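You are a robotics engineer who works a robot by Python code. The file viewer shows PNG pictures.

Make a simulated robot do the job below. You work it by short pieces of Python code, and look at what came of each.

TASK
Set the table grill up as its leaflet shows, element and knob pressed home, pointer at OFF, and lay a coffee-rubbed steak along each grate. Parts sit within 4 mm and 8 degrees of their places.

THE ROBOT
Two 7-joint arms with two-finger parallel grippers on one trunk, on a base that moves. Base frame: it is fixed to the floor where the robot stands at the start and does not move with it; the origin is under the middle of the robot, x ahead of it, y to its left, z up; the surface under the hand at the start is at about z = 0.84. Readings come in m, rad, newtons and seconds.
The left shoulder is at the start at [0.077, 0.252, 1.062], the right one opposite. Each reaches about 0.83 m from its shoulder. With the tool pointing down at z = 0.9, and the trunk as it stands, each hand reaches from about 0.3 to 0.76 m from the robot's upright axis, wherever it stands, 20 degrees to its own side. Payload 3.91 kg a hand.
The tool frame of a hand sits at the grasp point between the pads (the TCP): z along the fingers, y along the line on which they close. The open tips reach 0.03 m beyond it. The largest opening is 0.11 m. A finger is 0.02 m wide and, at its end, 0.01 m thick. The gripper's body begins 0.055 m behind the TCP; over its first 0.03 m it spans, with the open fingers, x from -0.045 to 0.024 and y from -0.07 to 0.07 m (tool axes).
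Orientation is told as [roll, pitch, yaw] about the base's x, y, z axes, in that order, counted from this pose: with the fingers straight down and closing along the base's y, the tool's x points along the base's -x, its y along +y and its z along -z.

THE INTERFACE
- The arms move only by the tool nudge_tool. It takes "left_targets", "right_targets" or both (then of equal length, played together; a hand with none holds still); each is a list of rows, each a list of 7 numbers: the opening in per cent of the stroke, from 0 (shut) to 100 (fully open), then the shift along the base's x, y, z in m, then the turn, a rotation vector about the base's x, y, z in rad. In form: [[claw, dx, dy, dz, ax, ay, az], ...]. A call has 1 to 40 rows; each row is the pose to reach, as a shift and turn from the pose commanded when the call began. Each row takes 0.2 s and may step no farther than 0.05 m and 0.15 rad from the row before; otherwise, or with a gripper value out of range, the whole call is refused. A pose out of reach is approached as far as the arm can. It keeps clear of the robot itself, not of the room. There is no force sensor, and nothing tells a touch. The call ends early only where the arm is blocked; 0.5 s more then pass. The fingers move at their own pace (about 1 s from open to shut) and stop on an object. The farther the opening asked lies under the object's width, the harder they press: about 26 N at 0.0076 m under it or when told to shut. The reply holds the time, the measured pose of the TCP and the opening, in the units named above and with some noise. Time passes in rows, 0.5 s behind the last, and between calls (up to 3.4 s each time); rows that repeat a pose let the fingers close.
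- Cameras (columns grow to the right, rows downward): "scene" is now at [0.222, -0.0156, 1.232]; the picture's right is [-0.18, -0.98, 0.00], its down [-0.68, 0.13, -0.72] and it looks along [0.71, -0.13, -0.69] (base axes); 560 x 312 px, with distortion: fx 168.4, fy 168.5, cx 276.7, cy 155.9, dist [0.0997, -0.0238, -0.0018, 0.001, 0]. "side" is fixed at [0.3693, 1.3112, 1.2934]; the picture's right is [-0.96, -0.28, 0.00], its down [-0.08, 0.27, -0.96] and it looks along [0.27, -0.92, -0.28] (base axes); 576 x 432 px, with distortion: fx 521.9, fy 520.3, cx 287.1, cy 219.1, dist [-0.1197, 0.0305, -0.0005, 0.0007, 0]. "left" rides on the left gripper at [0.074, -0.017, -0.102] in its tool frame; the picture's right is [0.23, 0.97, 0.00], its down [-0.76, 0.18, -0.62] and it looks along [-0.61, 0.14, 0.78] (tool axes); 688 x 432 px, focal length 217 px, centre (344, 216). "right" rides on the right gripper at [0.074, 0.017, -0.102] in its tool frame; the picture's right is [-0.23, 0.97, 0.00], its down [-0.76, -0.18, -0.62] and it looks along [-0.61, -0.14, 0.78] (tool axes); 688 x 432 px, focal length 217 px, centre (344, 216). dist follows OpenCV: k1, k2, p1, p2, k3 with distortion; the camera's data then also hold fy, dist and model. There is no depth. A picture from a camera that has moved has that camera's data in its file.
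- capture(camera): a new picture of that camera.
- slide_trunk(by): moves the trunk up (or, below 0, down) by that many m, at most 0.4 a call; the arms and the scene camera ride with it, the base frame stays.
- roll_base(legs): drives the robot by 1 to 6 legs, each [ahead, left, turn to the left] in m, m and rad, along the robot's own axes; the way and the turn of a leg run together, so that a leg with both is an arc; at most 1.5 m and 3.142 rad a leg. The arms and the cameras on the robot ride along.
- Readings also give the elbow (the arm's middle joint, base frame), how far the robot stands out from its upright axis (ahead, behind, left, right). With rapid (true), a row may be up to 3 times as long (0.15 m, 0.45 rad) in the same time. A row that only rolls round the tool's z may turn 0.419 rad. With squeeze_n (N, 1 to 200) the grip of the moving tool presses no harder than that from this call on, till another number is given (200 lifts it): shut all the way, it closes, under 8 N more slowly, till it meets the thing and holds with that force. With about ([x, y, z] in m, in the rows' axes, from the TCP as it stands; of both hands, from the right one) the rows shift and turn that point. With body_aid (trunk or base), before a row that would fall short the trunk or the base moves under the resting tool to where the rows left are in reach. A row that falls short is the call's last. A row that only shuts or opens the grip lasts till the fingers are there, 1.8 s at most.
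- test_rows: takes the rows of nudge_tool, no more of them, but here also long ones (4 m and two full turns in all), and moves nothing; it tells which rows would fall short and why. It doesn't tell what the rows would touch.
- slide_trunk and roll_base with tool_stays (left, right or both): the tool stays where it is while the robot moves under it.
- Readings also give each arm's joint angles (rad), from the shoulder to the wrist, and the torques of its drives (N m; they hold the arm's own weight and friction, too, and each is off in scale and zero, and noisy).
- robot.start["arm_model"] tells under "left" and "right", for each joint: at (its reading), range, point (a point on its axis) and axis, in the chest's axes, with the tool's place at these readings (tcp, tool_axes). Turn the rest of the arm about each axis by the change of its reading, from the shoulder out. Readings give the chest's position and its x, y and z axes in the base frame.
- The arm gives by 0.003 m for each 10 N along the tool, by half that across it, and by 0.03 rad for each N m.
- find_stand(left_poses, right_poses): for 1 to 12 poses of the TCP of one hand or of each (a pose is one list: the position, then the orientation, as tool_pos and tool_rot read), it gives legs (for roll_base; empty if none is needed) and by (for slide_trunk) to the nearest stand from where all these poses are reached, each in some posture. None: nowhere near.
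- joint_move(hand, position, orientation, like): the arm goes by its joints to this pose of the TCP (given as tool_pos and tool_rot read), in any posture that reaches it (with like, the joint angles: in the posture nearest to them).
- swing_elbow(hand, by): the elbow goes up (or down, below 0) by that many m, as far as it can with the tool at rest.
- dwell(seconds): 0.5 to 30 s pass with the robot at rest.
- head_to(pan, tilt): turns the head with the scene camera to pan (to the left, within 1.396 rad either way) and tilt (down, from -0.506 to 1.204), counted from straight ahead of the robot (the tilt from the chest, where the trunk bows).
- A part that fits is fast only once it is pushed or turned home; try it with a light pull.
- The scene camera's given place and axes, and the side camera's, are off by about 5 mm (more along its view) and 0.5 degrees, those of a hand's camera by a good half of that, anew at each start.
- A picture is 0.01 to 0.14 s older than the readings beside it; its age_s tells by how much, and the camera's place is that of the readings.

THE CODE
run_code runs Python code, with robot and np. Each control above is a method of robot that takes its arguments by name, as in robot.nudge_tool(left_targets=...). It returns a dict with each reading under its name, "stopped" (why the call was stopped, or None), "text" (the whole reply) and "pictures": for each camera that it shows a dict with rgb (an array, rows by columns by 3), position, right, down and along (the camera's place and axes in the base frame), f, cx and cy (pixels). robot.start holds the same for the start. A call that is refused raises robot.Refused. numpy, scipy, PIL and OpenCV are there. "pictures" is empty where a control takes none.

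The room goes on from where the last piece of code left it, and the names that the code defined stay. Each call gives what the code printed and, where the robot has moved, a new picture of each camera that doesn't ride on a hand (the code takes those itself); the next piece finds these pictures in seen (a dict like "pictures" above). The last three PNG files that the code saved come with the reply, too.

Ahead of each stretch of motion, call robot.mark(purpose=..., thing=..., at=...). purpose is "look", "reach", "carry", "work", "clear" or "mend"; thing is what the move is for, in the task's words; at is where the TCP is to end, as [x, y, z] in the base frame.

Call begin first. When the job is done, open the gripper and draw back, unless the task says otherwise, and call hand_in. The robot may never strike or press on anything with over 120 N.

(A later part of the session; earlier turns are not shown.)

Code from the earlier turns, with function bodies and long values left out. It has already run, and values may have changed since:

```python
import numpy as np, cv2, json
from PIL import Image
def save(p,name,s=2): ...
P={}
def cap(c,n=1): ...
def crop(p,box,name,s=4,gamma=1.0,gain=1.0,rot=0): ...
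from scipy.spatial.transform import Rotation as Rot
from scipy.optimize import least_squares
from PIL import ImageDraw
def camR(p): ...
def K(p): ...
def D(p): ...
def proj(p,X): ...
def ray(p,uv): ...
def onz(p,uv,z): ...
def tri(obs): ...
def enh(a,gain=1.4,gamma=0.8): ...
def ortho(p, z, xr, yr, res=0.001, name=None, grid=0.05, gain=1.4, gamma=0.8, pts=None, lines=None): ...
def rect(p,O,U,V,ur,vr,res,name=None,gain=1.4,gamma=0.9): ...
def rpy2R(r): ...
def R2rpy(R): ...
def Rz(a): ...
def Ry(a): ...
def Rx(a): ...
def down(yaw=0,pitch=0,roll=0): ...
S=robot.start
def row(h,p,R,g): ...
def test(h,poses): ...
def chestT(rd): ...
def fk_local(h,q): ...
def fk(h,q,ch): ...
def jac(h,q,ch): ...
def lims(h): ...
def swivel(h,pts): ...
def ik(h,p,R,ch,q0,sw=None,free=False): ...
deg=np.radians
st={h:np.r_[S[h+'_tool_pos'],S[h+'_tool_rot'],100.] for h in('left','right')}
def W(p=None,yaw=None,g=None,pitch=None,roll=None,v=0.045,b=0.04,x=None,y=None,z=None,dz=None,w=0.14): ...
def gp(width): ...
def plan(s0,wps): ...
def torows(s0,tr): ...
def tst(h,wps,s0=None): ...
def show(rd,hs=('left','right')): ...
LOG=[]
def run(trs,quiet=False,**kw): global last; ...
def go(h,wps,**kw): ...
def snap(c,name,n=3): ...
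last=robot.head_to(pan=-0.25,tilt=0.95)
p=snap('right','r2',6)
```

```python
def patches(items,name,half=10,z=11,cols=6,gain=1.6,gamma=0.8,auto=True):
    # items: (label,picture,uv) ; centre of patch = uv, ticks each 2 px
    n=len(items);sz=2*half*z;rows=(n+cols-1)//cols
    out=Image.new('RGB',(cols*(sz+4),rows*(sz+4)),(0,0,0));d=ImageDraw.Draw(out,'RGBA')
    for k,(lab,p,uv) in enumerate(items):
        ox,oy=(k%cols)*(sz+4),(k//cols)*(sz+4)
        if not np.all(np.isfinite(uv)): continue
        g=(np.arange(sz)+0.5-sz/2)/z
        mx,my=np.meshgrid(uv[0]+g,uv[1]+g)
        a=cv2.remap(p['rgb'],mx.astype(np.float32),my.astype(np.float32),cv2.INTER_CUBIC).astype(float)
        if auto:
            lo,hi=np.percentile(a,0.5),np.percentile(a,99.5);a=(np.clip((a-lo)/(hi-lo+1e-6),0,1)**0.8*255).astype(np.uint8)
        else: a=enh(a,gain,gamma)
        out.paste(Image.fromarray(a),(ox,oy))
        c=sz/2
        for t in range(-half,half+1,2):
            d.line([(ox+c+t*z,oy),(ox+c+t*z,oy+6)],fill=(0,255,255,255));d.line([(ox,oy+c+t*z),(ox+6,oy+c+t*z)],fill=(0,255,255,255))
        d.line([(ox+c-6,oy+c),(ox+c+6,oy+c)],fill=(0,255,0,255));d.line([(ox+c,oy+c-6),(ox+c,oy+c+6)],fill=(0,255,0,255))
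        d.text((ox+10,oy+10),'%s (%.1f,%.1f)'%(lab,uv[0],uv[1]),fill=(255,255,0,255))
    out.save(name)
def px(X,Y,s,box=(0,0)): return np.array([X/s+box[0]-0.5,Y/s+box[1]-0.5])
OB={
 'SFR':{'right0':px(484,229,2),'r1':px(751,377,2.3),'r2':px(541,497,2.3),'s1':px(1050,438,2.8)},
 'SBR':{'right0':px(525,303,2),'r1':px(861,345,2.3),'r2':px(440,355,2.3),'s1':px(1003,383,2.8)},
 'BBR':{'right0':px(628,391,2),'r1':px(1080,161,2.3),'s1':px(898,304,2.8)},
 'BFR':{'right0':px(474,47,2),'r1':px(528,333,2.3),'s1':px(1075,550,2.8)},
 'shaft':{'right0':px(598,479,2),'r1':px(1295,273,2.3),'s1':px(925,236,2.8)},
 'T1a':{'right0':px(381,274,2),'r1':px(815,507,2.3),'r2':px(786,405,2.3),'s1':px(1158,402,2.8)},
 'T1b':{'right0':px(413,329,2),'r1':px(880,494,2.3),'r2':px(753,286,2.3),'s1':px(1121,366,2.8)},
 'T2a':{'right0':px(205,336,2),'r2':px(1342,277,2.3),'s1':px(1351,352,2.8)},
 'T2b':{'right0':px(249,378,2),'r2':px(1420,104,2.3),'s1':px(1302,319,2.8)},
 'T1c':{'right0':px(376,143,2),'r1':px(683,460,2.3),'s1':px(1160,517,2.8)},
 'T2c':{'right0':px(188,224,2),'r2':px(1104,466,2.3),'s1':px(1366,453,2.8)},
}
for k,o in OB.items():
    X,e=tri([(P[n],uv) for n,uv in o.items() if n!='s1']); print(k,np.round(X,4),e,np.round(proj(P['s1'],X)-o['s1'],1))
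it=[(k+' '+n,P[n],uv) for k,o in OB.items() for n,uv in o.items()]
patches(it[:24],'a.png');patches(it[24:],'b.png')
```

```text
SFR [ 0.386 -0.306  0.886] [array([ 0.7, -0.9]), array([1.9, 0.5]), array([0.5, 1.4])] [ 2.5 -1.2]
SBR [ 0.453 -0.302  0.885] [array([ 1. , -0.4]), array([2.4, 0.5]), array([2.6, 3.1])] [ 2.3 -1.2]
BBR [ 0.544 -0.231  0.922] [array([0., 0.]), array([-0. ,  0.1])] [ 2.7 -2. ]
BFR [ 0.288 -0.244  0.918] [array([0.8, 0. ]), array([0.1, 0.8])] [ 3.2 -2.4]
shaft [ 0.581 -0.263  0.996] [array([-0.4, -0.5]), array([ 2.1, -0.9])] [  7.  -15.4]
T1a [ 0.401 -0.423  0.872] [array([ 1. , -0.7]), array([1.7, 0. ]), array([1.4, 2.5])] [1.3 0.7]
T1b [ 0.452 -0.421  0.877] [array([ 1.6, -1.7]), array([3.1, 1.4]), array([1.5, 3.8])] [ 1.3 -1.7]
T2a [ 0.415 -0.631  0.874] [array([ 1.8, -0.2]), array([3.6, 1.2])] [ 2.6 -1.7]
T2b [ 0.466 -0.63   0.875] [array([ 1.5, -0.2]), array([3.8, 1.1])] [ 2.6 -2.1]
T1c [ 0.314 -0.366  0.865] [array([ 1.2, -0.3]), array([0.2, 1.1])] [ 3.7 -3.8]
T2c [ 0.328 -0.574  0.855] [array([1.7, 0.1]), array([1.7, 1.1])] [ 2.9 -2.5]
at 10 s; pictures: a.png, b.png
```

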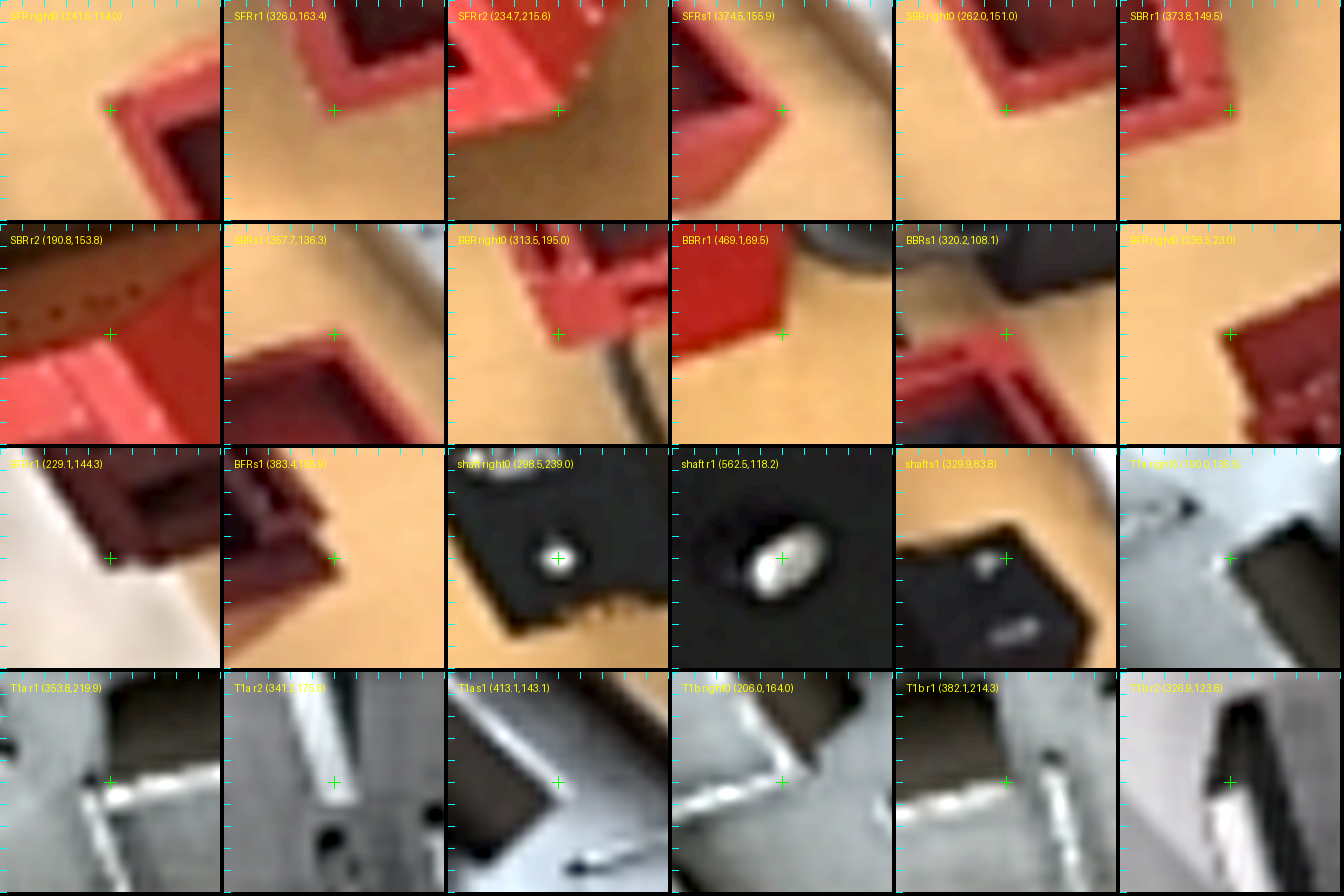

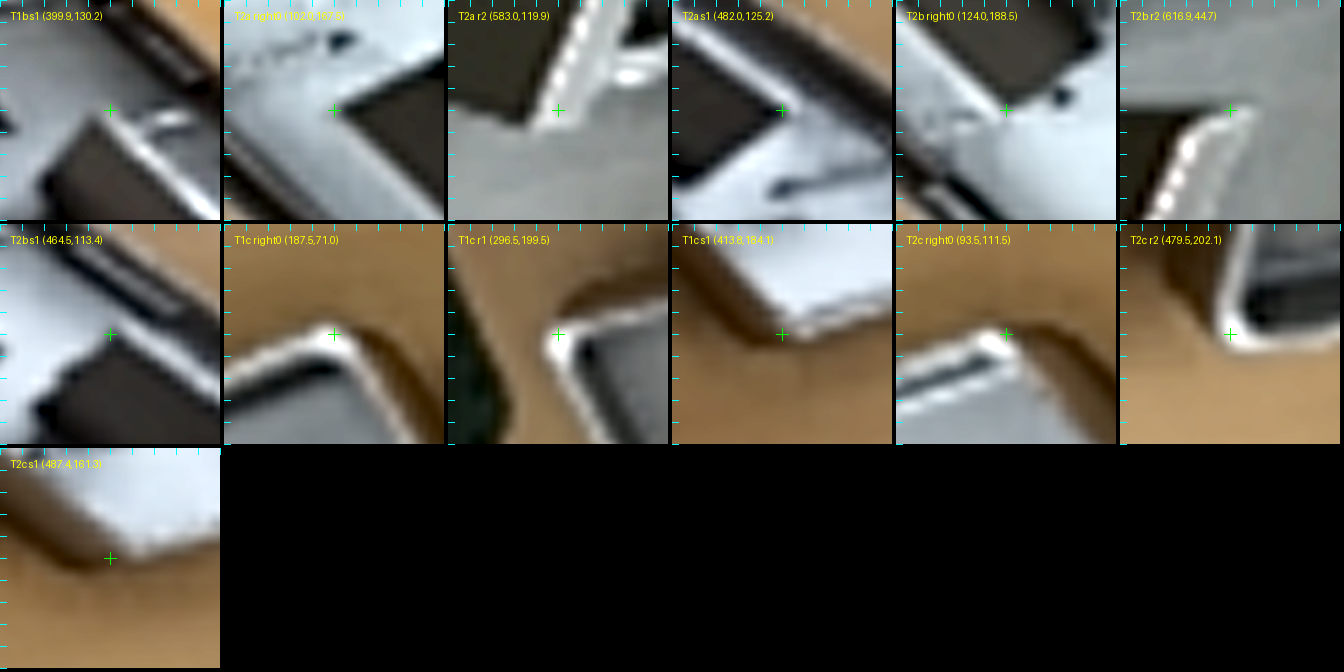

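```python
adj={'SFR':{'right0':(-.6,-1),'r1':(-.5,1.1),'r2':(.7,.3),'s1':(.9,.6)},'SBR':{'right0':(-.4,.8),'r1':(.9,1.3),'r2':(0,.4),'s1':(1.1,-.1)},
'BBR':{'right0':(-.5,1.5),'r1':(.4,-.4),'s1':(.4,-1.3)},'BFR':{'right0':(-1.1,0),'r1':(-.4,1.3),'s1':(.8,1.5)},'shaft':{'right0':(0,0),'r1':(.5,.4),'s1':(-1.9,.5)},
'T1a':{'right0':(-.9,.6),'r1':(-.2,1.4),'r2':(.6,1.9),'s1':(.9,1)},'T1b':{'right0':(2.3,-.2),'r1':(.5,.6),'r2':(-.4,1.2),'s1':(-.9,-.2)},
'T2a':{'right0':(-.5,.4),'r2':(-.5,1.8),'s1':(1.3,0)},'T2b':{'right0':(-.5,.7),'r2':(-.3,.5),'s1':(.5,-.8)}}
for k,o in adj.items():
    for n,dv in o.items(): OB[k][n]=OB[k][n]+np.array(dv)
del OB['T1c'],OB['T2c']
FT={'right0':(px(519,377,2),px(849,313,2)),'r1':(px(650,425,2.3),px(917,370,2.3)),'r2':(px(714,412,2.3),px(847,381,2.3)),'left0':(px(514,312,2),px(841,381,2))}
it=[('F%d '%i+n,P[n],o[i]) for n,o in FT.items() for i in(0,1)]
patches(it,'a.png',half=16,z=10,cols=4)
cand={'BBL':(0.527,0.057,0.915),'boxFL':(0.645,-0.283,0.892),'boxFR':(0.648,-0.335,0.892),'boxBL':(0.697,-0.28,0.892),'sockIn':(0.44,-0.222,0.885),'rackTL':(0.70,0.135,0.93)}
it=[(k+' '+n,P[n],proj(P[n],X)) for k,X in cand.items() for n in('right0','r1','left0','s1','side0')]
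patches(it,'b.png',half=14,z=8,cols=5)
```

```text
at 10 s; pictures: a.png, b.png
```

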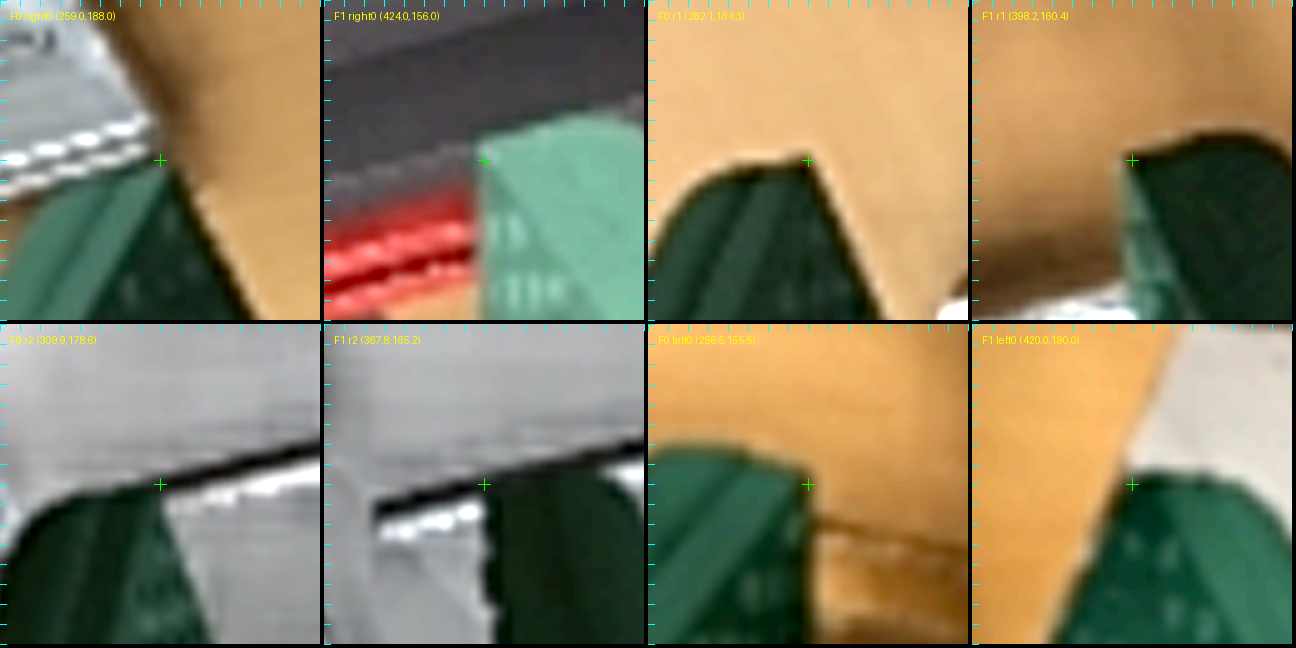

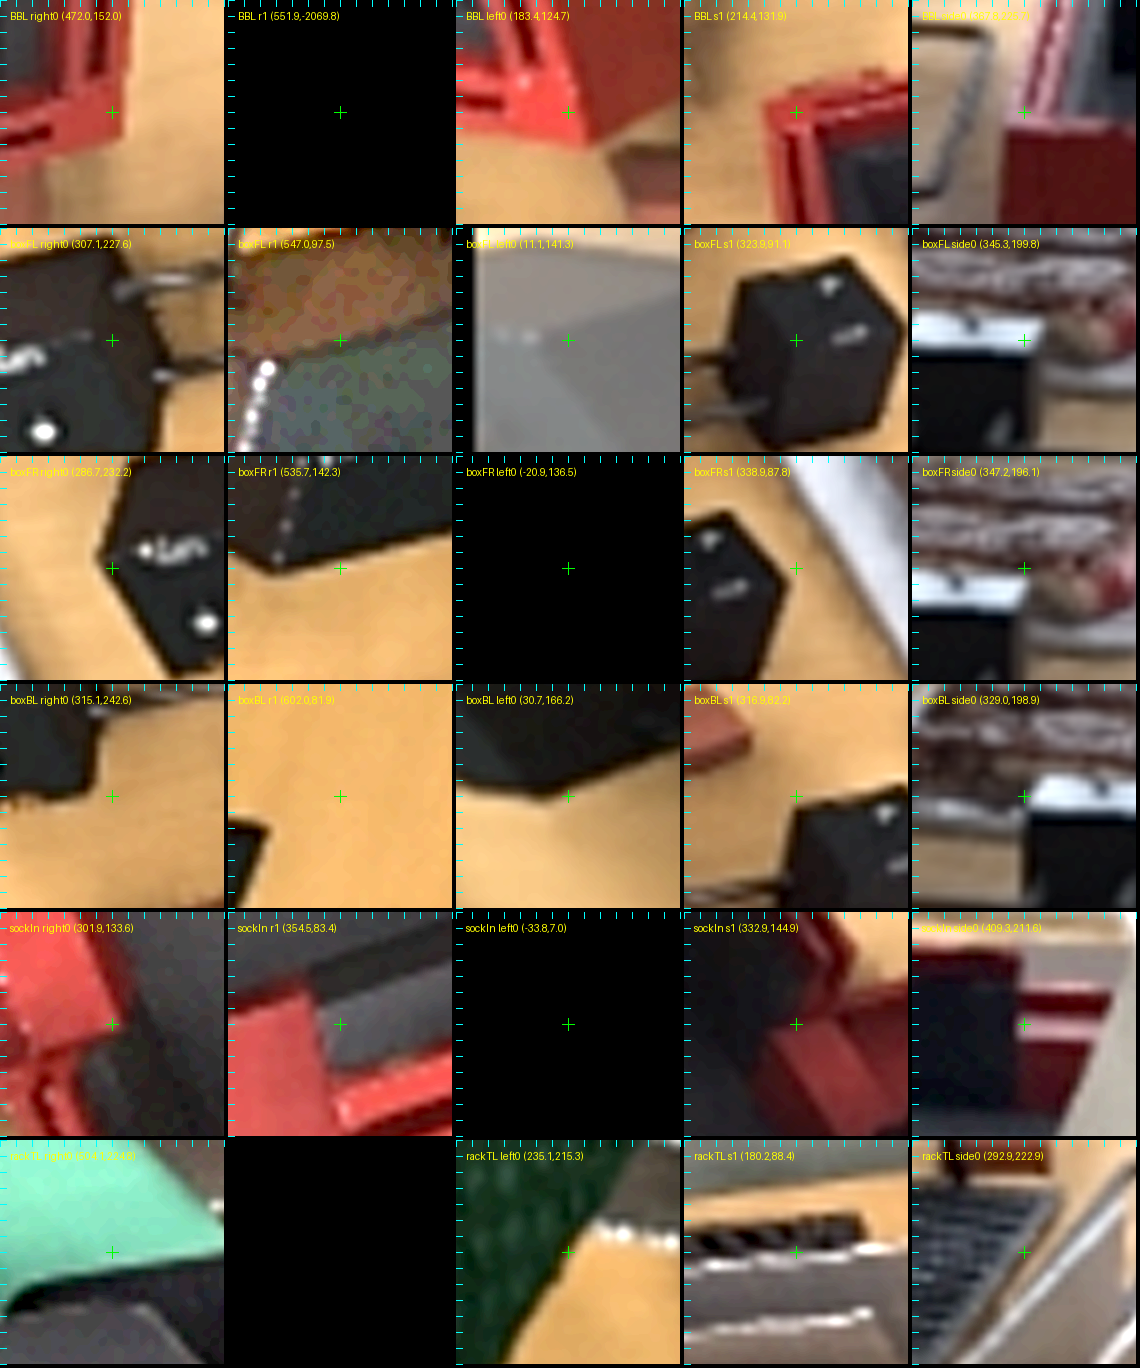

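```python
adj2={'BBL':{'right0':(1.4,3.1),'left0':(2.5,4.75),'s1':(-4.25,-1.25),'side0':(-2.5,2)},
'boxFL':{'r1':(-8.75,2.75),'side0':(1.9,1.4),'right0':(-2.4,-.75),'left0':(-3.5,-.4)},
'boxFR':{'right0':(-2,-1.25),'r1':(-8.4,1.1),'s1':(-.75,1.9),'side0':(.75,1.1)},
'boxBL':{'right0':(-3,.1),'r1':(-8.9,4),'left0':(-2.9,.75),'s1':(-.1,1.25),'side0':(.6,2)},
'sockIn':{'right0':(1.25,.9),'r1':(-4,-4.9),'s1':(-3,1),'side0':(-.75,1.6)}}
for k,o in adj2.items(): OB[k]={n:proj(P[n],cand[k])+np.array(dv) for n,dv in o.items()}
fa={'right0':((.6,0),(-.6,-1.7)),'r1':((.3,-.4),(-1.2,-.3)),'r2':((0,.3),(-.3,.3)),'left0':((.6,-1.2),(-.8,-1))}
FO={n:[FT[n][i]+np.array(fa[n][i]) for i in(0,1)] for n in FT}
for n in('right0','left0'): P[n]['rd']={k:v for k,v in S.items() if k not in('pictures','text','arm_model')}
CAL={c:np.zeros(6) for c in('right','left','scene','side')}
def cor(p,c6=None,extra=None):
    # picture with the mount correction applied (camera frame: shift, turn)
    raw=p.get('raw',p); c6=CAL[raw['cam']] if c6 is None else c6
    if extra is not None: c6=c6+extra
    R=camR(raw); q=dict(raw); q['raw']=raw
    q['position']=raw['position']+R.T@c6[:3]
    R2=(R.T@Rot.from_rotvec(c6[3:]).as_matrix()).T
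    q['right'],q['down'],q['along']=R2
    return q
def C(n): return cor(P[n])
# nominal mounts
MP={'right':np.array([0.074,0.017,-0.102]),'left':np.array([0.074,-0.017,-0.102])}
MR={}
for h,n in(('right','right0'),('left','left0')):
    Rt=rpy2R(S[h+'_tool_rot']); MR[h]=camR(P[n])@Rt; MP[h]=Rt.T@(P[n]['position']-np.array(S[h+'_tool_pos'])); print(h,np.round(MP[h],4),'\n',np.round(MR[h],4))
for n in('r1','r2'):
    rd=P[n]['rd'];Rt=rpy2R(rd['right_tool_rot']);print(np.round(Rt.T@(P[n]['position']-np.array(rd['right_tool_pos'])),4),np.round(camR(P[n])@Rt,4).ravel())
def toolcam(h,c6=None):
    return cor(dict(cam=h,position=MP[h],right=MR[h][0],down=MR[h][1],along=MR[h][2],f=216.8,cx=344.,cy=216.),c6)
def BA(verbose=True,sig=0.5):
    cams=list(CAL);keys=list(OB);pics=sorted({n for o in OB.values() for n in o})
    X0=np.array([tri([(C(n),uv) for n,uv in OB[k].items()])[0] for k in keys])
    x0=np.r_[np.concatenate([CAL[c] for c in cams]),[0.009,0.0,0.03],np.zeros(6*len(pics)),X0.ravel()]
    def un(x): return {c:x[6*i:6*i+6] for i,c in enumerate(cams)},x[24:27],{n:x[27+6*i:33+6*i] for i,n in enumerate(pics)},x[27+6*len(pics):].reshape(-1,3)
    def f(x,det=False):
        cal,ft,ex,X=un(x);r=[];dd={}
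        for n in pics:
            q=cor(P[n],cal[P[n]['cam']],ex[n]);ks=[i for i,k in enumerate(keys) if n in OB[k]]
            e=proj(q,X[ks])-np.array([OB[keys[i]][n] for i in ks]);r.append(e.ravel()/sig);dd[n]={keys[i]:np.round(v,1).tolist() for i,v in zip(ks,e)}
            r.append(ex[n]/np.r_[[0.0003]*3,[0.0008]*3])
        for n,o in FO.items():
            h=P[n]['cam'];w=P[n]['rd'][h+'_gripper_width']
            e=proj(toolcam(h,cal[h]),[[ft[0],-w/2-ft[1],ft[2]],[ft[0],w/2+ft[1],ft[2]]])-np.array(o);r.append(e.ravel()/sig);dd['F'+n]=np.round(e,1).tolist()
        r.append((ft-[0.009,0,0.03])/[0.002,0.001,0.0015])
        for c in cams: r.append(cal[c]/(np.r_[[0.003]*3,[0.005]*3] if c in('left','right') else np.r_[0.005,0.005,0.008,[0.009]*3]))
        return dd if det else np.concatenate(r)
    s=least_squares(f,x0,x_scale=0.001,loss='soft_l1',f_scale=2)
    cal,ft,ex,X=un(s.x);cov=np.linalg.inv(s.jac.T@s.jac);sd=np.sqrt(np.diag(cov))
    for i,c in enumerate(cams):
        CAL[c]=cal[c].copy()
        if verbose: print(c,'mm',cal[c][:3]*1000,'deg',np.degrees(cal[c][3:]),'sd',sd[6*i:6*i+3]*1000,np.degrees(sd[6*i+3:6*i+6]))
    if verbose:
        print('tip',ft*1000)
        for n,v in f(s.x,True).items(): print(n,v)
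        for k,x,e in zip(keys,X,sd[27+6*len(pics):].reshape(-1,3)): print(k,np.round(x,4).tolist(),np.round(e*1000,1))
    return dict(zip(keys,X))
XP=BA()
```

```text
right [ 0.073  0.018 -0.103] 
 [[-0.228  0.974  0.001]
 [-0.761 -0.178 -0.624]
 [-0.607 -0.143  0.782]]
left [ 0.075 -0.017 -0.103] 
 [[ 0.229  0.974  0.   ]
 [-0.762  0.179 -0.623]
 [-0.606  0.142  0.782]]
[ 0.076  0.017 -0.102] [-0.227  0.974 -0.    -0.762 -0.177 -0.623 -0.607 -0.141  0.782]
[ 0.075  0.017 -0.104] [-0.226  0.974  0.001 -0.762 -0.177 -0.623 -0.606 -0.141  0.783]
right mm [ 0.53  -0.794  0.603] deg [ 0.191  0.397 -0.079] sd [0.442 1.099 1.272] [0.147 0.11  0.107]
left mm [2.546 1.276 0.685] deg [0.356 0.017 0.255] sd [0.492 1.181 1.258] [0.254 0.144 0.129]
scene mm [3.063 0.283 1.591] deg [ 0.127  0.014 -0.263] sd [1.529 2.267 1.861] [0.271 0.172 0.166]
side mm [-0.163 -1.457 -1.098] deg [0.1   0.06  0.006] sd [4.212 4.244 7.141] [0.185 0.168 0.429]
tip [ 8.481  0.927 29.887]
left0 {'BBL': [-0.0, 0.0], 'boxFL': [-0.1, -0.1], 'boxBL': [0.2, -0.2]}
r1 {'SFR': [-0.0, -0.2], 'SBR': [0.3, -0.2], 'BBR': [-0.1, -0.0], 'BFR': [0.1, -0.1], 'shaft': [-0.1, 0.0], 'T1a': [0.4, -0.0], 'T1b': [0.9, 0.0], 'boxFL': [-0.1, -0.0], 'boxFR': [0.1, -0.0], 'boxBL': [-0.0, 0.2], 'sockIn': [0.2, 0.1]}
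r2 {'SFR': [-0.1, -0.1], 'SBR': [0.3, 0.3], 'T1a': [0.0, 0.2], 'T1b': [-0.2, -0.1], 'T2a': [-0.0, -0.0], 'T2b': [-0.1, -0.1]}
right0 {'SFR': [-0.3, 0.1], 'SBR': [0.1, 0.2], 'BBR': [0.1, 0.3], 'BFR': [0.2, -0.2], 'shaft': [0.1, 0.3], 'T1a': [-0.4, 0.1], 'T1b': [-1.1, -1.0], 'T2a': [-0.2, -0.1], 'T2b': [0.1, 0.1], 'BBL': [0.0, 0.1], 'boxFL': [0.2, 0.1], 'boxFR': [0.1, 0.2], 'boxBL': [0.6, -0.0], 'sockIn': [0.2, -0.5]}
s1 {'SFR': [0.2, 0.1], 'SBR': [-0.3, -0.3], 'BBR': [0.1, 0.1], 'BFR': [0.4, -0.2], 'shaft': [0.0, 0.0], 'T1a': [-0.5, 0.4], 'T1b': [-0.2, 0.2], 'T2a': [-0.1, -0.2], 'T2b': [0.3, 0.0], 'BBL': [-0.0, 0.3], 'boxFR': [0.3, -0.1], 'boxBL': [0.0, -0.1], 'sockIn': [-0.2, -0.3]}
side0 {'BBL': [-0.0, -0.1], 'boxFL': [-0.6, -0.0], 'boxFR': [0.5, 0.6], 'boxBL': [-0.1, -0.4], 'sockIn': [0.2, -0.1]}
Fright0 [[0.5, 0.5], [0.1, -0.1]]
Fr1 [[-0.0, -0.0], [-0.1, -0.3]]
Fr2 [[-0.9, -0.7], [-0.3, 0.6]]
Fleft0 [[-0.0, 0.4], [0.1, -0.3]]
SFR [0.3852, -0.3068, 0.882] [0.5 0.5 1.6]
SBR [0.4546, -0.3028, 0.8823] [0.5 0.5 1.6]
BBR [0.5495, -0.2301, 0.9168] [1.5 1.  3.2]
BFR [0.2857, -0.2469, 0.9084] [0.6 0.7 2. ]
shaft [0.6684, -0.3069, 0.8984] [4.3 2.6 5. ]
T1a [0.4025, -0.4245, 0.8714] [0.7 0.5 1.7]
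T1b [0.4538, -0.4213, 0.8724] [0.7 0.5 1.8]
T2a [0.4162, -0.632, 0.8722] [1.  1.6 2.1]
T2b [0.4675, -0.6308, 0.872] [0.9 2.  2.4]
BBL [0.5311, 0.0632, 0.9153] [1.1 0.8 2. ]
boxFL [0.6389, -0.2818, 0.8927] [1.8 1.4 2.7]
boxFR [0.6416, -0.3324, 0.892] [2.1 1.9 3.1]
boxBL [0.6936, -0.2806, 0.8913] [2.1 1.4 2.6]
sockIn [0.4397, -0.2159, 0.8862] [0.6 0.7 2.4]
at 10 s; pictures: none, as the robot has not moved
```

```python
for i in range(3):
    r=robot.capture(camera='right'); print([k for k in r if k not in('pictures',)], np.round(r['pictures']['right']['position'],4).tolist(), r.get('right_tool_pos'))
print(r['text'])
print(np.round(P['r2']['position'],4).tolist(), P['r2']['rd']['right_tool_pos'],P['r2']['rd']['right_tool_rot'], np.round(np.array(P['r2']['right']),4).tolist())
for n in ('right0','r1','r2'):
    rd=P[n]['rd']; p,R,_,_=fk('right',rd['right_joint angles'],chestT(rd)); print(n,np.round(p,4).tolist(),rd['right_tool_pos'],np.round(R.T@(P[n]['position']-p),4).tolist())
ortho(C('r2'),0.846,(0.30,0.58),(-0.72,-0.34),0.00025,'a.png',grid=0.02,gain=1.2)
ortho(C('r1'),0.90,(0.26,0.58),(-0.33,-0.08),0.00025,'b.png',grid=0.02,gain=2.5)
```

```text
['stopped', 'text', 'taken'] [0.5035, -0.4441, 1.0627] None
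['stopped', 'text', 'taken'] [0.5035, -0.4441, 1.0627] None
['stopped', 'text', 'taken'] [0.5035, -0.4441, 1.0627] None
taken
[0.5035, -0.4441, 1.0627] [0.4275, -0.4305, 0.9589] [0.002, -0.003, -3.106] [-0.1915, -0.9815, 0.0018]
right0 [0.4094, -0.1402, 1.1686] [0.4092, -0.1397, 1.1688] [0.073, 0.0183, -0.103]
r1 [0.4193, -0.26, 1.0598] [0.4197, -0.262, 1.0597] [0.074, 0.0176, -0.1022]
r2 [0.4279, -0.4298, 0.9604] [0.4275, -0.4305, 0.9589] [0.075, 0.017, -0.1024]
at 10 s; pictures: a.png, b.png
```

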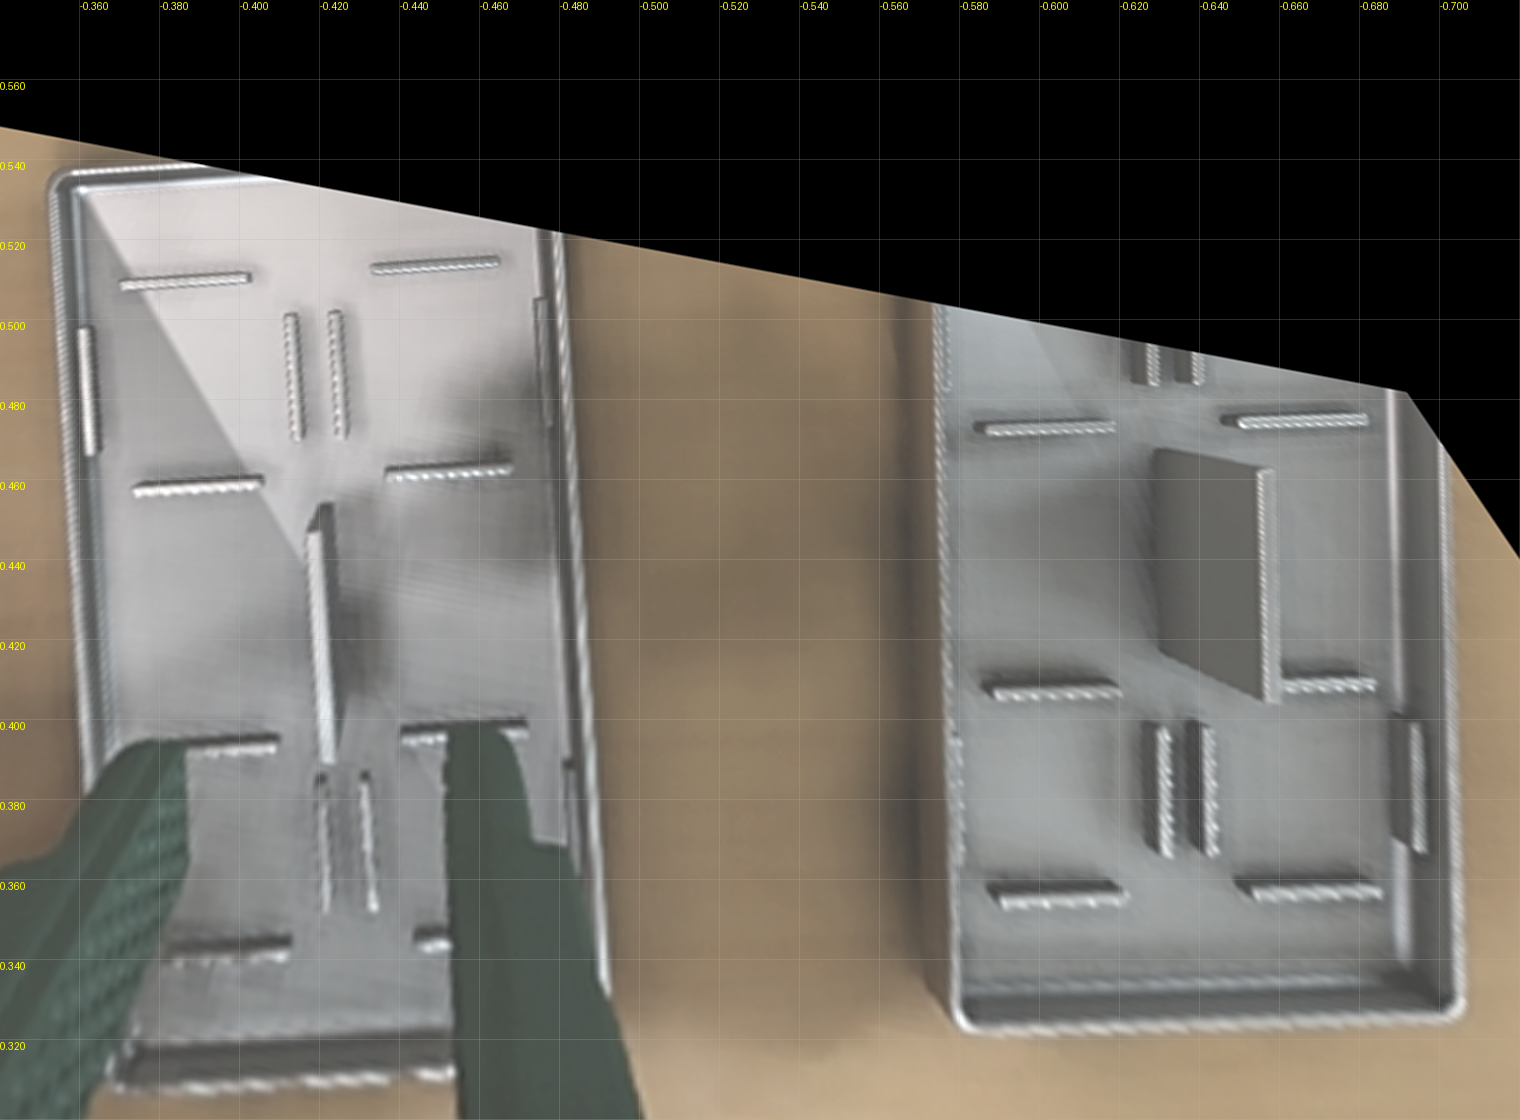

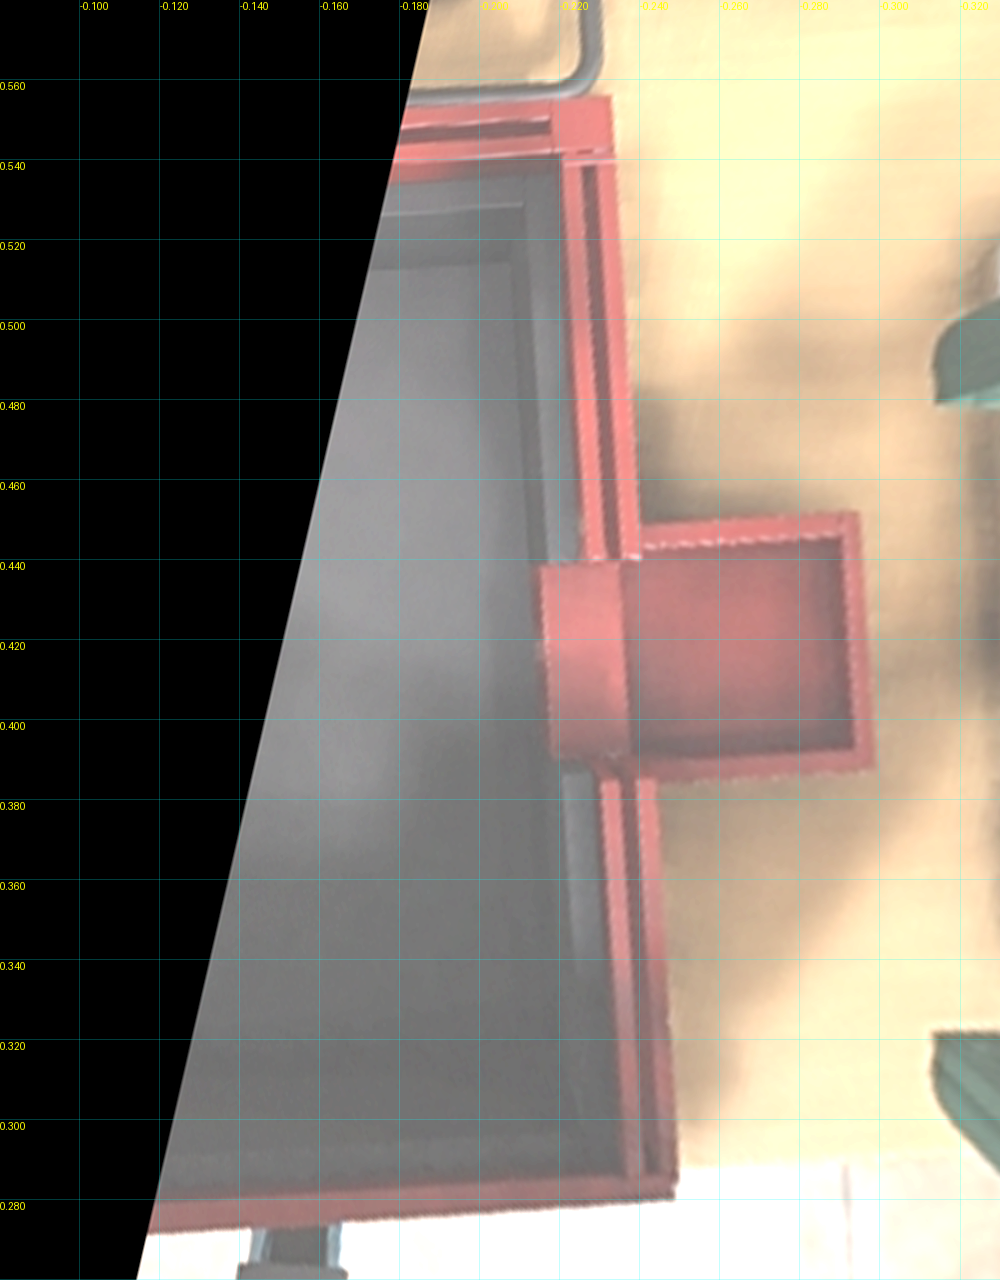

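```python
MP={'right':np.array([0.074,0.0174,-0.1022]),'left':np.array([0.074,-0.0174,-0.1022])}
MR['right']=np.array([[-0.2275,0.9738,0],[-0.7615,-0.1778,-0.6233],[-0.6069,-0.1418,0.782]]);MR['left']=np.array([[0.2275,0.9738,0],[-0.7615,0.1778,-0.6233],[-0.6069,0.1418,0.782]])
XP=BA()
class Fr:
    def __init__(s,x,y,a): s.x,s.y,s.a=x,y,a
    def w(s,u,v,z): 
        u,v,z=np.broadcast_arrays(np.asarray(u,float),np.asarray(v,float),np.asarray(z,float));c,n=np.cos(s.a),np.sin(s.a)
        return np.stack([s.x+u*c-v*n,s.y+u*n+v*c,z],-1)
    def l(s,X):
        X=np.asarray(X,float);c,n=np.cos(s.a),np.sin(s.a);dx=X[...,0]-s.x;dy=X[...,1]-s.y
        return np.stack([dx*c+dy*n,-dx*n+dy*c,X[...,2]],-1)
G=Fr(0.4065,-0.0919,deg(3.6))
def samp(p,X):
    uv=np.nan_to_num(proj(p,X),nan=-100).astype(np.float32);sh=uv.shape[:-1];uv=uv.reshape(-1,sh[-1],2)
    return cv2.remap(p['rgb'].astype(np.float32),uv[...,0],uv[...,1],cv2.INTER_CUBIC).reshape(sh+(3,))
def section(F,axis,views,cr,zr,name,res=0.0001,z0=None,thr=0.02):
    # axis 'u': lines run along u, section over v. views: (picture,(a0,a1))
    z0=z0 or np.mean(zr);Wd=int((cr[1]-cr[0])/res);Hh=int((zr[1]-zr[0])/res)
    out=Image.new('RGB',(Wd,Hh+40*len(views)),(20,20,20));d=ImageDraw.Draw(out,'RGBA')
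    f=lambda c,z:((c-cr[0])/res,(zr[1]-z)/res)
    for c in np.arange(np.ceil(cr[0]/0.005)*0.005,cr[1],0.005): d.line([f(c,zr[0]),f(c,zr[1])],fill=(255,255,255,40));d.text(f(c,zr[1]),'%.0f'%(c*1000),fill=(255,255,0))
    for z in np.arange(np.ceil(zr[0]/0.005)*0.005,zr[1],0.005): d.line([f(cr[0],z),f(cr[1],z)],fill=(255,255,255,40));d.text(f(cr[0],z),'%.0f'%(z*1000),fill=(255,255,0))
    cols=[(255,80,80),(80,255,80),(90,140,255),(255,255,80),(255,80,255),(80,255,255)]
    from scipy.signal import find_peaks
    from scipy.ndimage import gaussian_filter1d as gf
    for k,(n,ar) in enumerate(views):
        p=C(n) if isinstance(n,str) else n;cl=F.l(p['position']);cc=cl[1] if axis=='u' else cl[0];cz=cl[2]
        cs=np.arange(cr[0]-0.06,cr[1]+0.06,res);A,Cc=np.meshgrid(np.linspace(ar[0],ar[1],80),cs,indexing='ij')
        pr=samp(p,F.w(A,Cc,z0) if axis=='u' else F.w(Cc,A,z0)).mean(0)
        lg=np.log(np.clip(pr,1,None)+8);g=np.linalg.norm(gf(lg,2,axis=0,order=1),axis=1)*0.001/res
        pk,_=find_peaks(g,height=thr,prominence=thr*0.6)
        print(n if isinstance(n,str) else k,'cam (%.4f,%.4f)'%(cc,cz),' '.join('%.1f(%.2f)'%(cs[i]*1000,g[i]) for i in pk if cr[0]-0.02<cs[i]<cr[1]+0.02))
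        for i in pk:
            at=lambda z:cc+(cs[i]-cc)*(cz-z)/(cz-z0)
            d.line([f(at(zr[0]),zr[0]),f(at(zr[1]),zr[1])],fill=cols[k]+(int(np.clip(90+g[i]*600,0,255)),))
        m=(cs>=cr[0])&(cs<cr[1]);strip=enh(pr[m][None].repeat(38,0),2.5,0.8);out.paste(Image.fromarray(strip),(0,Hh+40*k));d.text((2,Hh+40*k),str(n if isinstance(n,str) else k),fill=cols[k])
    out.save(name)
section(G,'u',[('right0',(0.04,0.10)),('r1',(0.04,0.10)),('s1',(0.04,0.10)),('r2',(-0.10,-0.04))],(-0.17,-0.09),(0.835,0.925),'a.png',z0=0.90)
section(G,'v',[('right0',(-0.11,-0.08)),('r1',(-0.115,-0.09)),('s1',(-0.11,-0.05)),('left0',(-0.05,0.1))],(0.08,0.16),(0.835,0.925),'b.png',z0=0.90)
section(G,'u',[('right0',(0.0,0.09)),('s1',(0.0,0.09)),('left0',(0.08,0.11)),('leaf',(0.0,0.09))],(0.09,0.17),(0.835,0.925),'c.png',z0=0.90)
```

```text
right mm [ 1.216 -0.523  0.408] deg [ 0.224  0.327 -0.098] sd [0.436 1.093 1.269] [0.147 0.109 0.107]
left mm [ 2.905 -0.437 -0.895] deg [0.226 0.088 0.17 ] sd [0.492 1.143 1.251] [0.235 0.144 0.125]
scene mm [2.674 0.447 1.424] deg [ 0.127  0.056 -0.27 ] sd [1.527 2.268 1.858] [0.271 0.172 0.166]
side mm [ 0.476 -1.515 -1.28 ] deg [0.096 0.036 0.009] sd [4.217 4.249 7.148] [0.185 0.168 0.429]
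tip [ 9.581  0.873 30.008]
left0 {'BBL': [-0.1, 0.3], 'boxFL': [-0.1, -0.1], 'boxBL': [0.2, -0.3]}
r1 {'SFR': [-0.1, -0.2], 'SBR': [0.2, -0.2], 'BBR': [-0.1, -0.0], 'BFR': [0.1, -0.1], 'shaft': [-0.1, -0.0], 'T1a': [0.4, 0.0], 'T1b': [0.9, 0.1], 'boxFL': [-0.1, -0.0], 'boxFR': [0.1, -0.0], 'boxBL': [0.0, 0.2], 'sockIn': [0.2, 0.1]}
r2 {'SFR': [-0.2, -0.2], 'SBR': [0.3, 0.3], 'T1a': [-0.0, 0.2], 'T1b': [-0.3, -0.1], 'T2a': [0.0, -0.0], 'T2b': [-0.0, -0.0]}
right0 {'SFR': [-0.3, 0.1], 'SBR': [0.1, 0.2], 'BBR': [0.1, 0.4], 'BFR': [0.2, -0.1], 'shaft': [0.1, 0.3], 'T1a': [-0.4, 0.1], 'T1b': [-1.2, -1.0], 'T2a': [-0.1, -0.2], 'T2b': [0.1, 0.1], 'BBL': [-0.0, -0.1], 'boxFL': [0.2, 0.1], 'boxFR': [0.1, 0.2], 'boxBL': [0.6, -0.0], 'sockIn': [0.2, -0.4]}
s1 {'SFR': [0.2, 0.1], 'SBR': [-0.3, -0.3], 'BBR': [0.1, 0.2], 'BFR': [0.4, -0.1], 'shaft': [-0.0, -0.0], 'T1a': [-0.5, 0.4], 'T1b': [-0.2, 0.2], 'T2a': [-0.1, -0.2], 'T2b': [0.4, 0.0], 'BBL': [0.0, 0.3], 'boxFR': [0.2, -0.1], 'boxBL': [0.0, -0.2], 'sockIn': [-0.2, -0.3]}
side0 {'BBL': [0.1, -0.1], 'boxFL': [-0.6, -0.0], 'boxFR': [0.5, 0.6], 'boxBL': [-0.1, -0.4], 'sockIn': [0.1, -0.0]}
Fright0 [[0.6, 0.5], [0.2, -0.1]]
Fr1 [[0.1, -0.0], [-0.1, -0.3]]
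Fr2 [[-0.8, -0.7], [-0.3, 0.6]]
Fleft0 [[-0.1, 0.4], [0.1, -0.4]]
SFR [0.3851, -0.3069, 0.882] [0.5 0.5 1.6]
SBR [0.4545, -0.3029, 0.8822] [0.5 0.5 1.6]
BBR [0.5499, -0.2302, 0.9163] [1.5 1.  3.2]
BFR [0.2855, -0.2469, 0.9082] [0.6 0.7 2. ]
shaft [0.6686, -0.3071, 0.8982] [4.3 2.6 5. ]
T1a [0.4023, -0.4249, 0.8713] [0.7 0.5 1.7]
T1b [0.4537, -0.4216, 0.8721] [0.6 0.5 1.8]
T2a [0.416, -0.6326, 0.8721] [1.  1.6 2.1]
T2b [0.4674, -0.6314, 0.872] [0.9 2.  2.4]
BBL [0.5307, 0.0633, 0.9153] [1.1 0.8 2. ]
boxFL [0.639, -0.2819, 0.8926] [1.8 1.3 2.7]
boxFR [0.6417, -0.3325, 0.8919] [2.1 1.9 3.1]
boxBL [0.6938, -0.2808, 0.8912] [2.1 1.4 2.6]
sockIn [0.4398, -0.2159, 0.886] [0.6 0.7 2.4]
right0 cam (-0.0240,1.2709) -179.4(0.03) -152.2(0.13) -147.4(0.18) -144.0(0.20) -139.0(0.16) -127.5(0.03)
r1 cam (-0.0965,1.1617) -159.8(0.04) -149.6(0.15) -146.8(0.08) -145.2(0.56) -141.5(0.56) -140.0(0.09) -136.6(0.51) -134.7(0.18) -130.9(0.04) -126.9(0.27) -123.4(0.04) -122.0(0.13) -111.5(0.04)
s1 cam (0.0829,1.2159) -157.4(0.28) -149.5(0.14) -144.6(0.13) -128.0(0.02)
r2 cam (-0.3588,1.0621) -184.5(0.03) -128.3(0.14) -126.1(0.08) -121.6(0.28) -118.4(0.28) -112.7(0.29)
right0 cam (-0.0716,1.2709) 94.5(0.02) 115.2(0.11) 118.2(0.05) 123.6(0.08) 129.8(0.19) 135.3(0.28) 138.2(0.34) 141.4(0.07) 144.2(0.08) 166.5(0.07) 169.2(0.18) 172.4(0.20) 175.5(0.13)
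r1 cam (0.0256,1.1617) 101.0(0.15) 113.1(0.03) 114.4(0.22) 115.6(0.11) 119.6(0.05) 122.0(0.16) 126.1(0.06) 127.2(0.39) 128.7(0.15) 132.2(0.54) 136.0(0.68) 137.2(0.27) 141.6(0.21) 143.2(0.32) 145.7(0.53) 147.2(0.09) 154.9(0.02) 157.0(0.03) 160.9(0.06) 166.9(0.15) 171.6(0.09) 173.2(0.17) 175.7(0.14) 177.1(0.14) 179.0(0.06)
s1 cam (-0.1907,1.2159) 115.4(0.03) 124.6(0.04) 136.0(0.09) 141.6(0.11) 146.2(0.11) 160.4(0.05)
left0 cam (-0.0260,1.3038) 66.4(0.09) 68.5(0.07) 72.3(0.56) 75.1(0.07) 98.9(0.02) 113.6(0.06) 116.0(0.03) 122.2(0.08) 126.5(0.16) 131.6(0.27) 135.0(0.27) 140.5(0.19) 148.0(0.17) 163.4(0.02) 173.3(0.05) 175.6(0.06) 178.3(0.08)
right0 cam (-0.0240,1.2709) 102.0(0.04) 107.9(0.03) 127.7(0.13) 130.0(0.03) 135.2(0.08) 141.1(0.27) 146.1(0.41) 149.5(0.38) 152.0(0.06) 154.5(0.22) 186.7(0.07)
s1 cam (0.0829,1.2159) 121.8(0.05) 135.9(0.13) 142.1(0.20) 145.6(0.20) 150.5(0.11) 160.9(0.06)
left0 cam (0.3965,1.3038) 123.9(0.22) 129.1(0.30) 132.4(0.32) 137.8(0.17) 171.9(0.09) 175.0(0.13) 187.2(0.04)
leaf cam (0.1738,1.2320) 129.2(0.10) 135.9(0.28) 140.7(0.31) 144.4(0.39) 149.6(0.14) 153.1(0.12) 156.7(0.04) 162.7(0.02) 179.6(0.52) 182.7(0.03)
at 10 s; pictures: a.png, b.png, c.png
```

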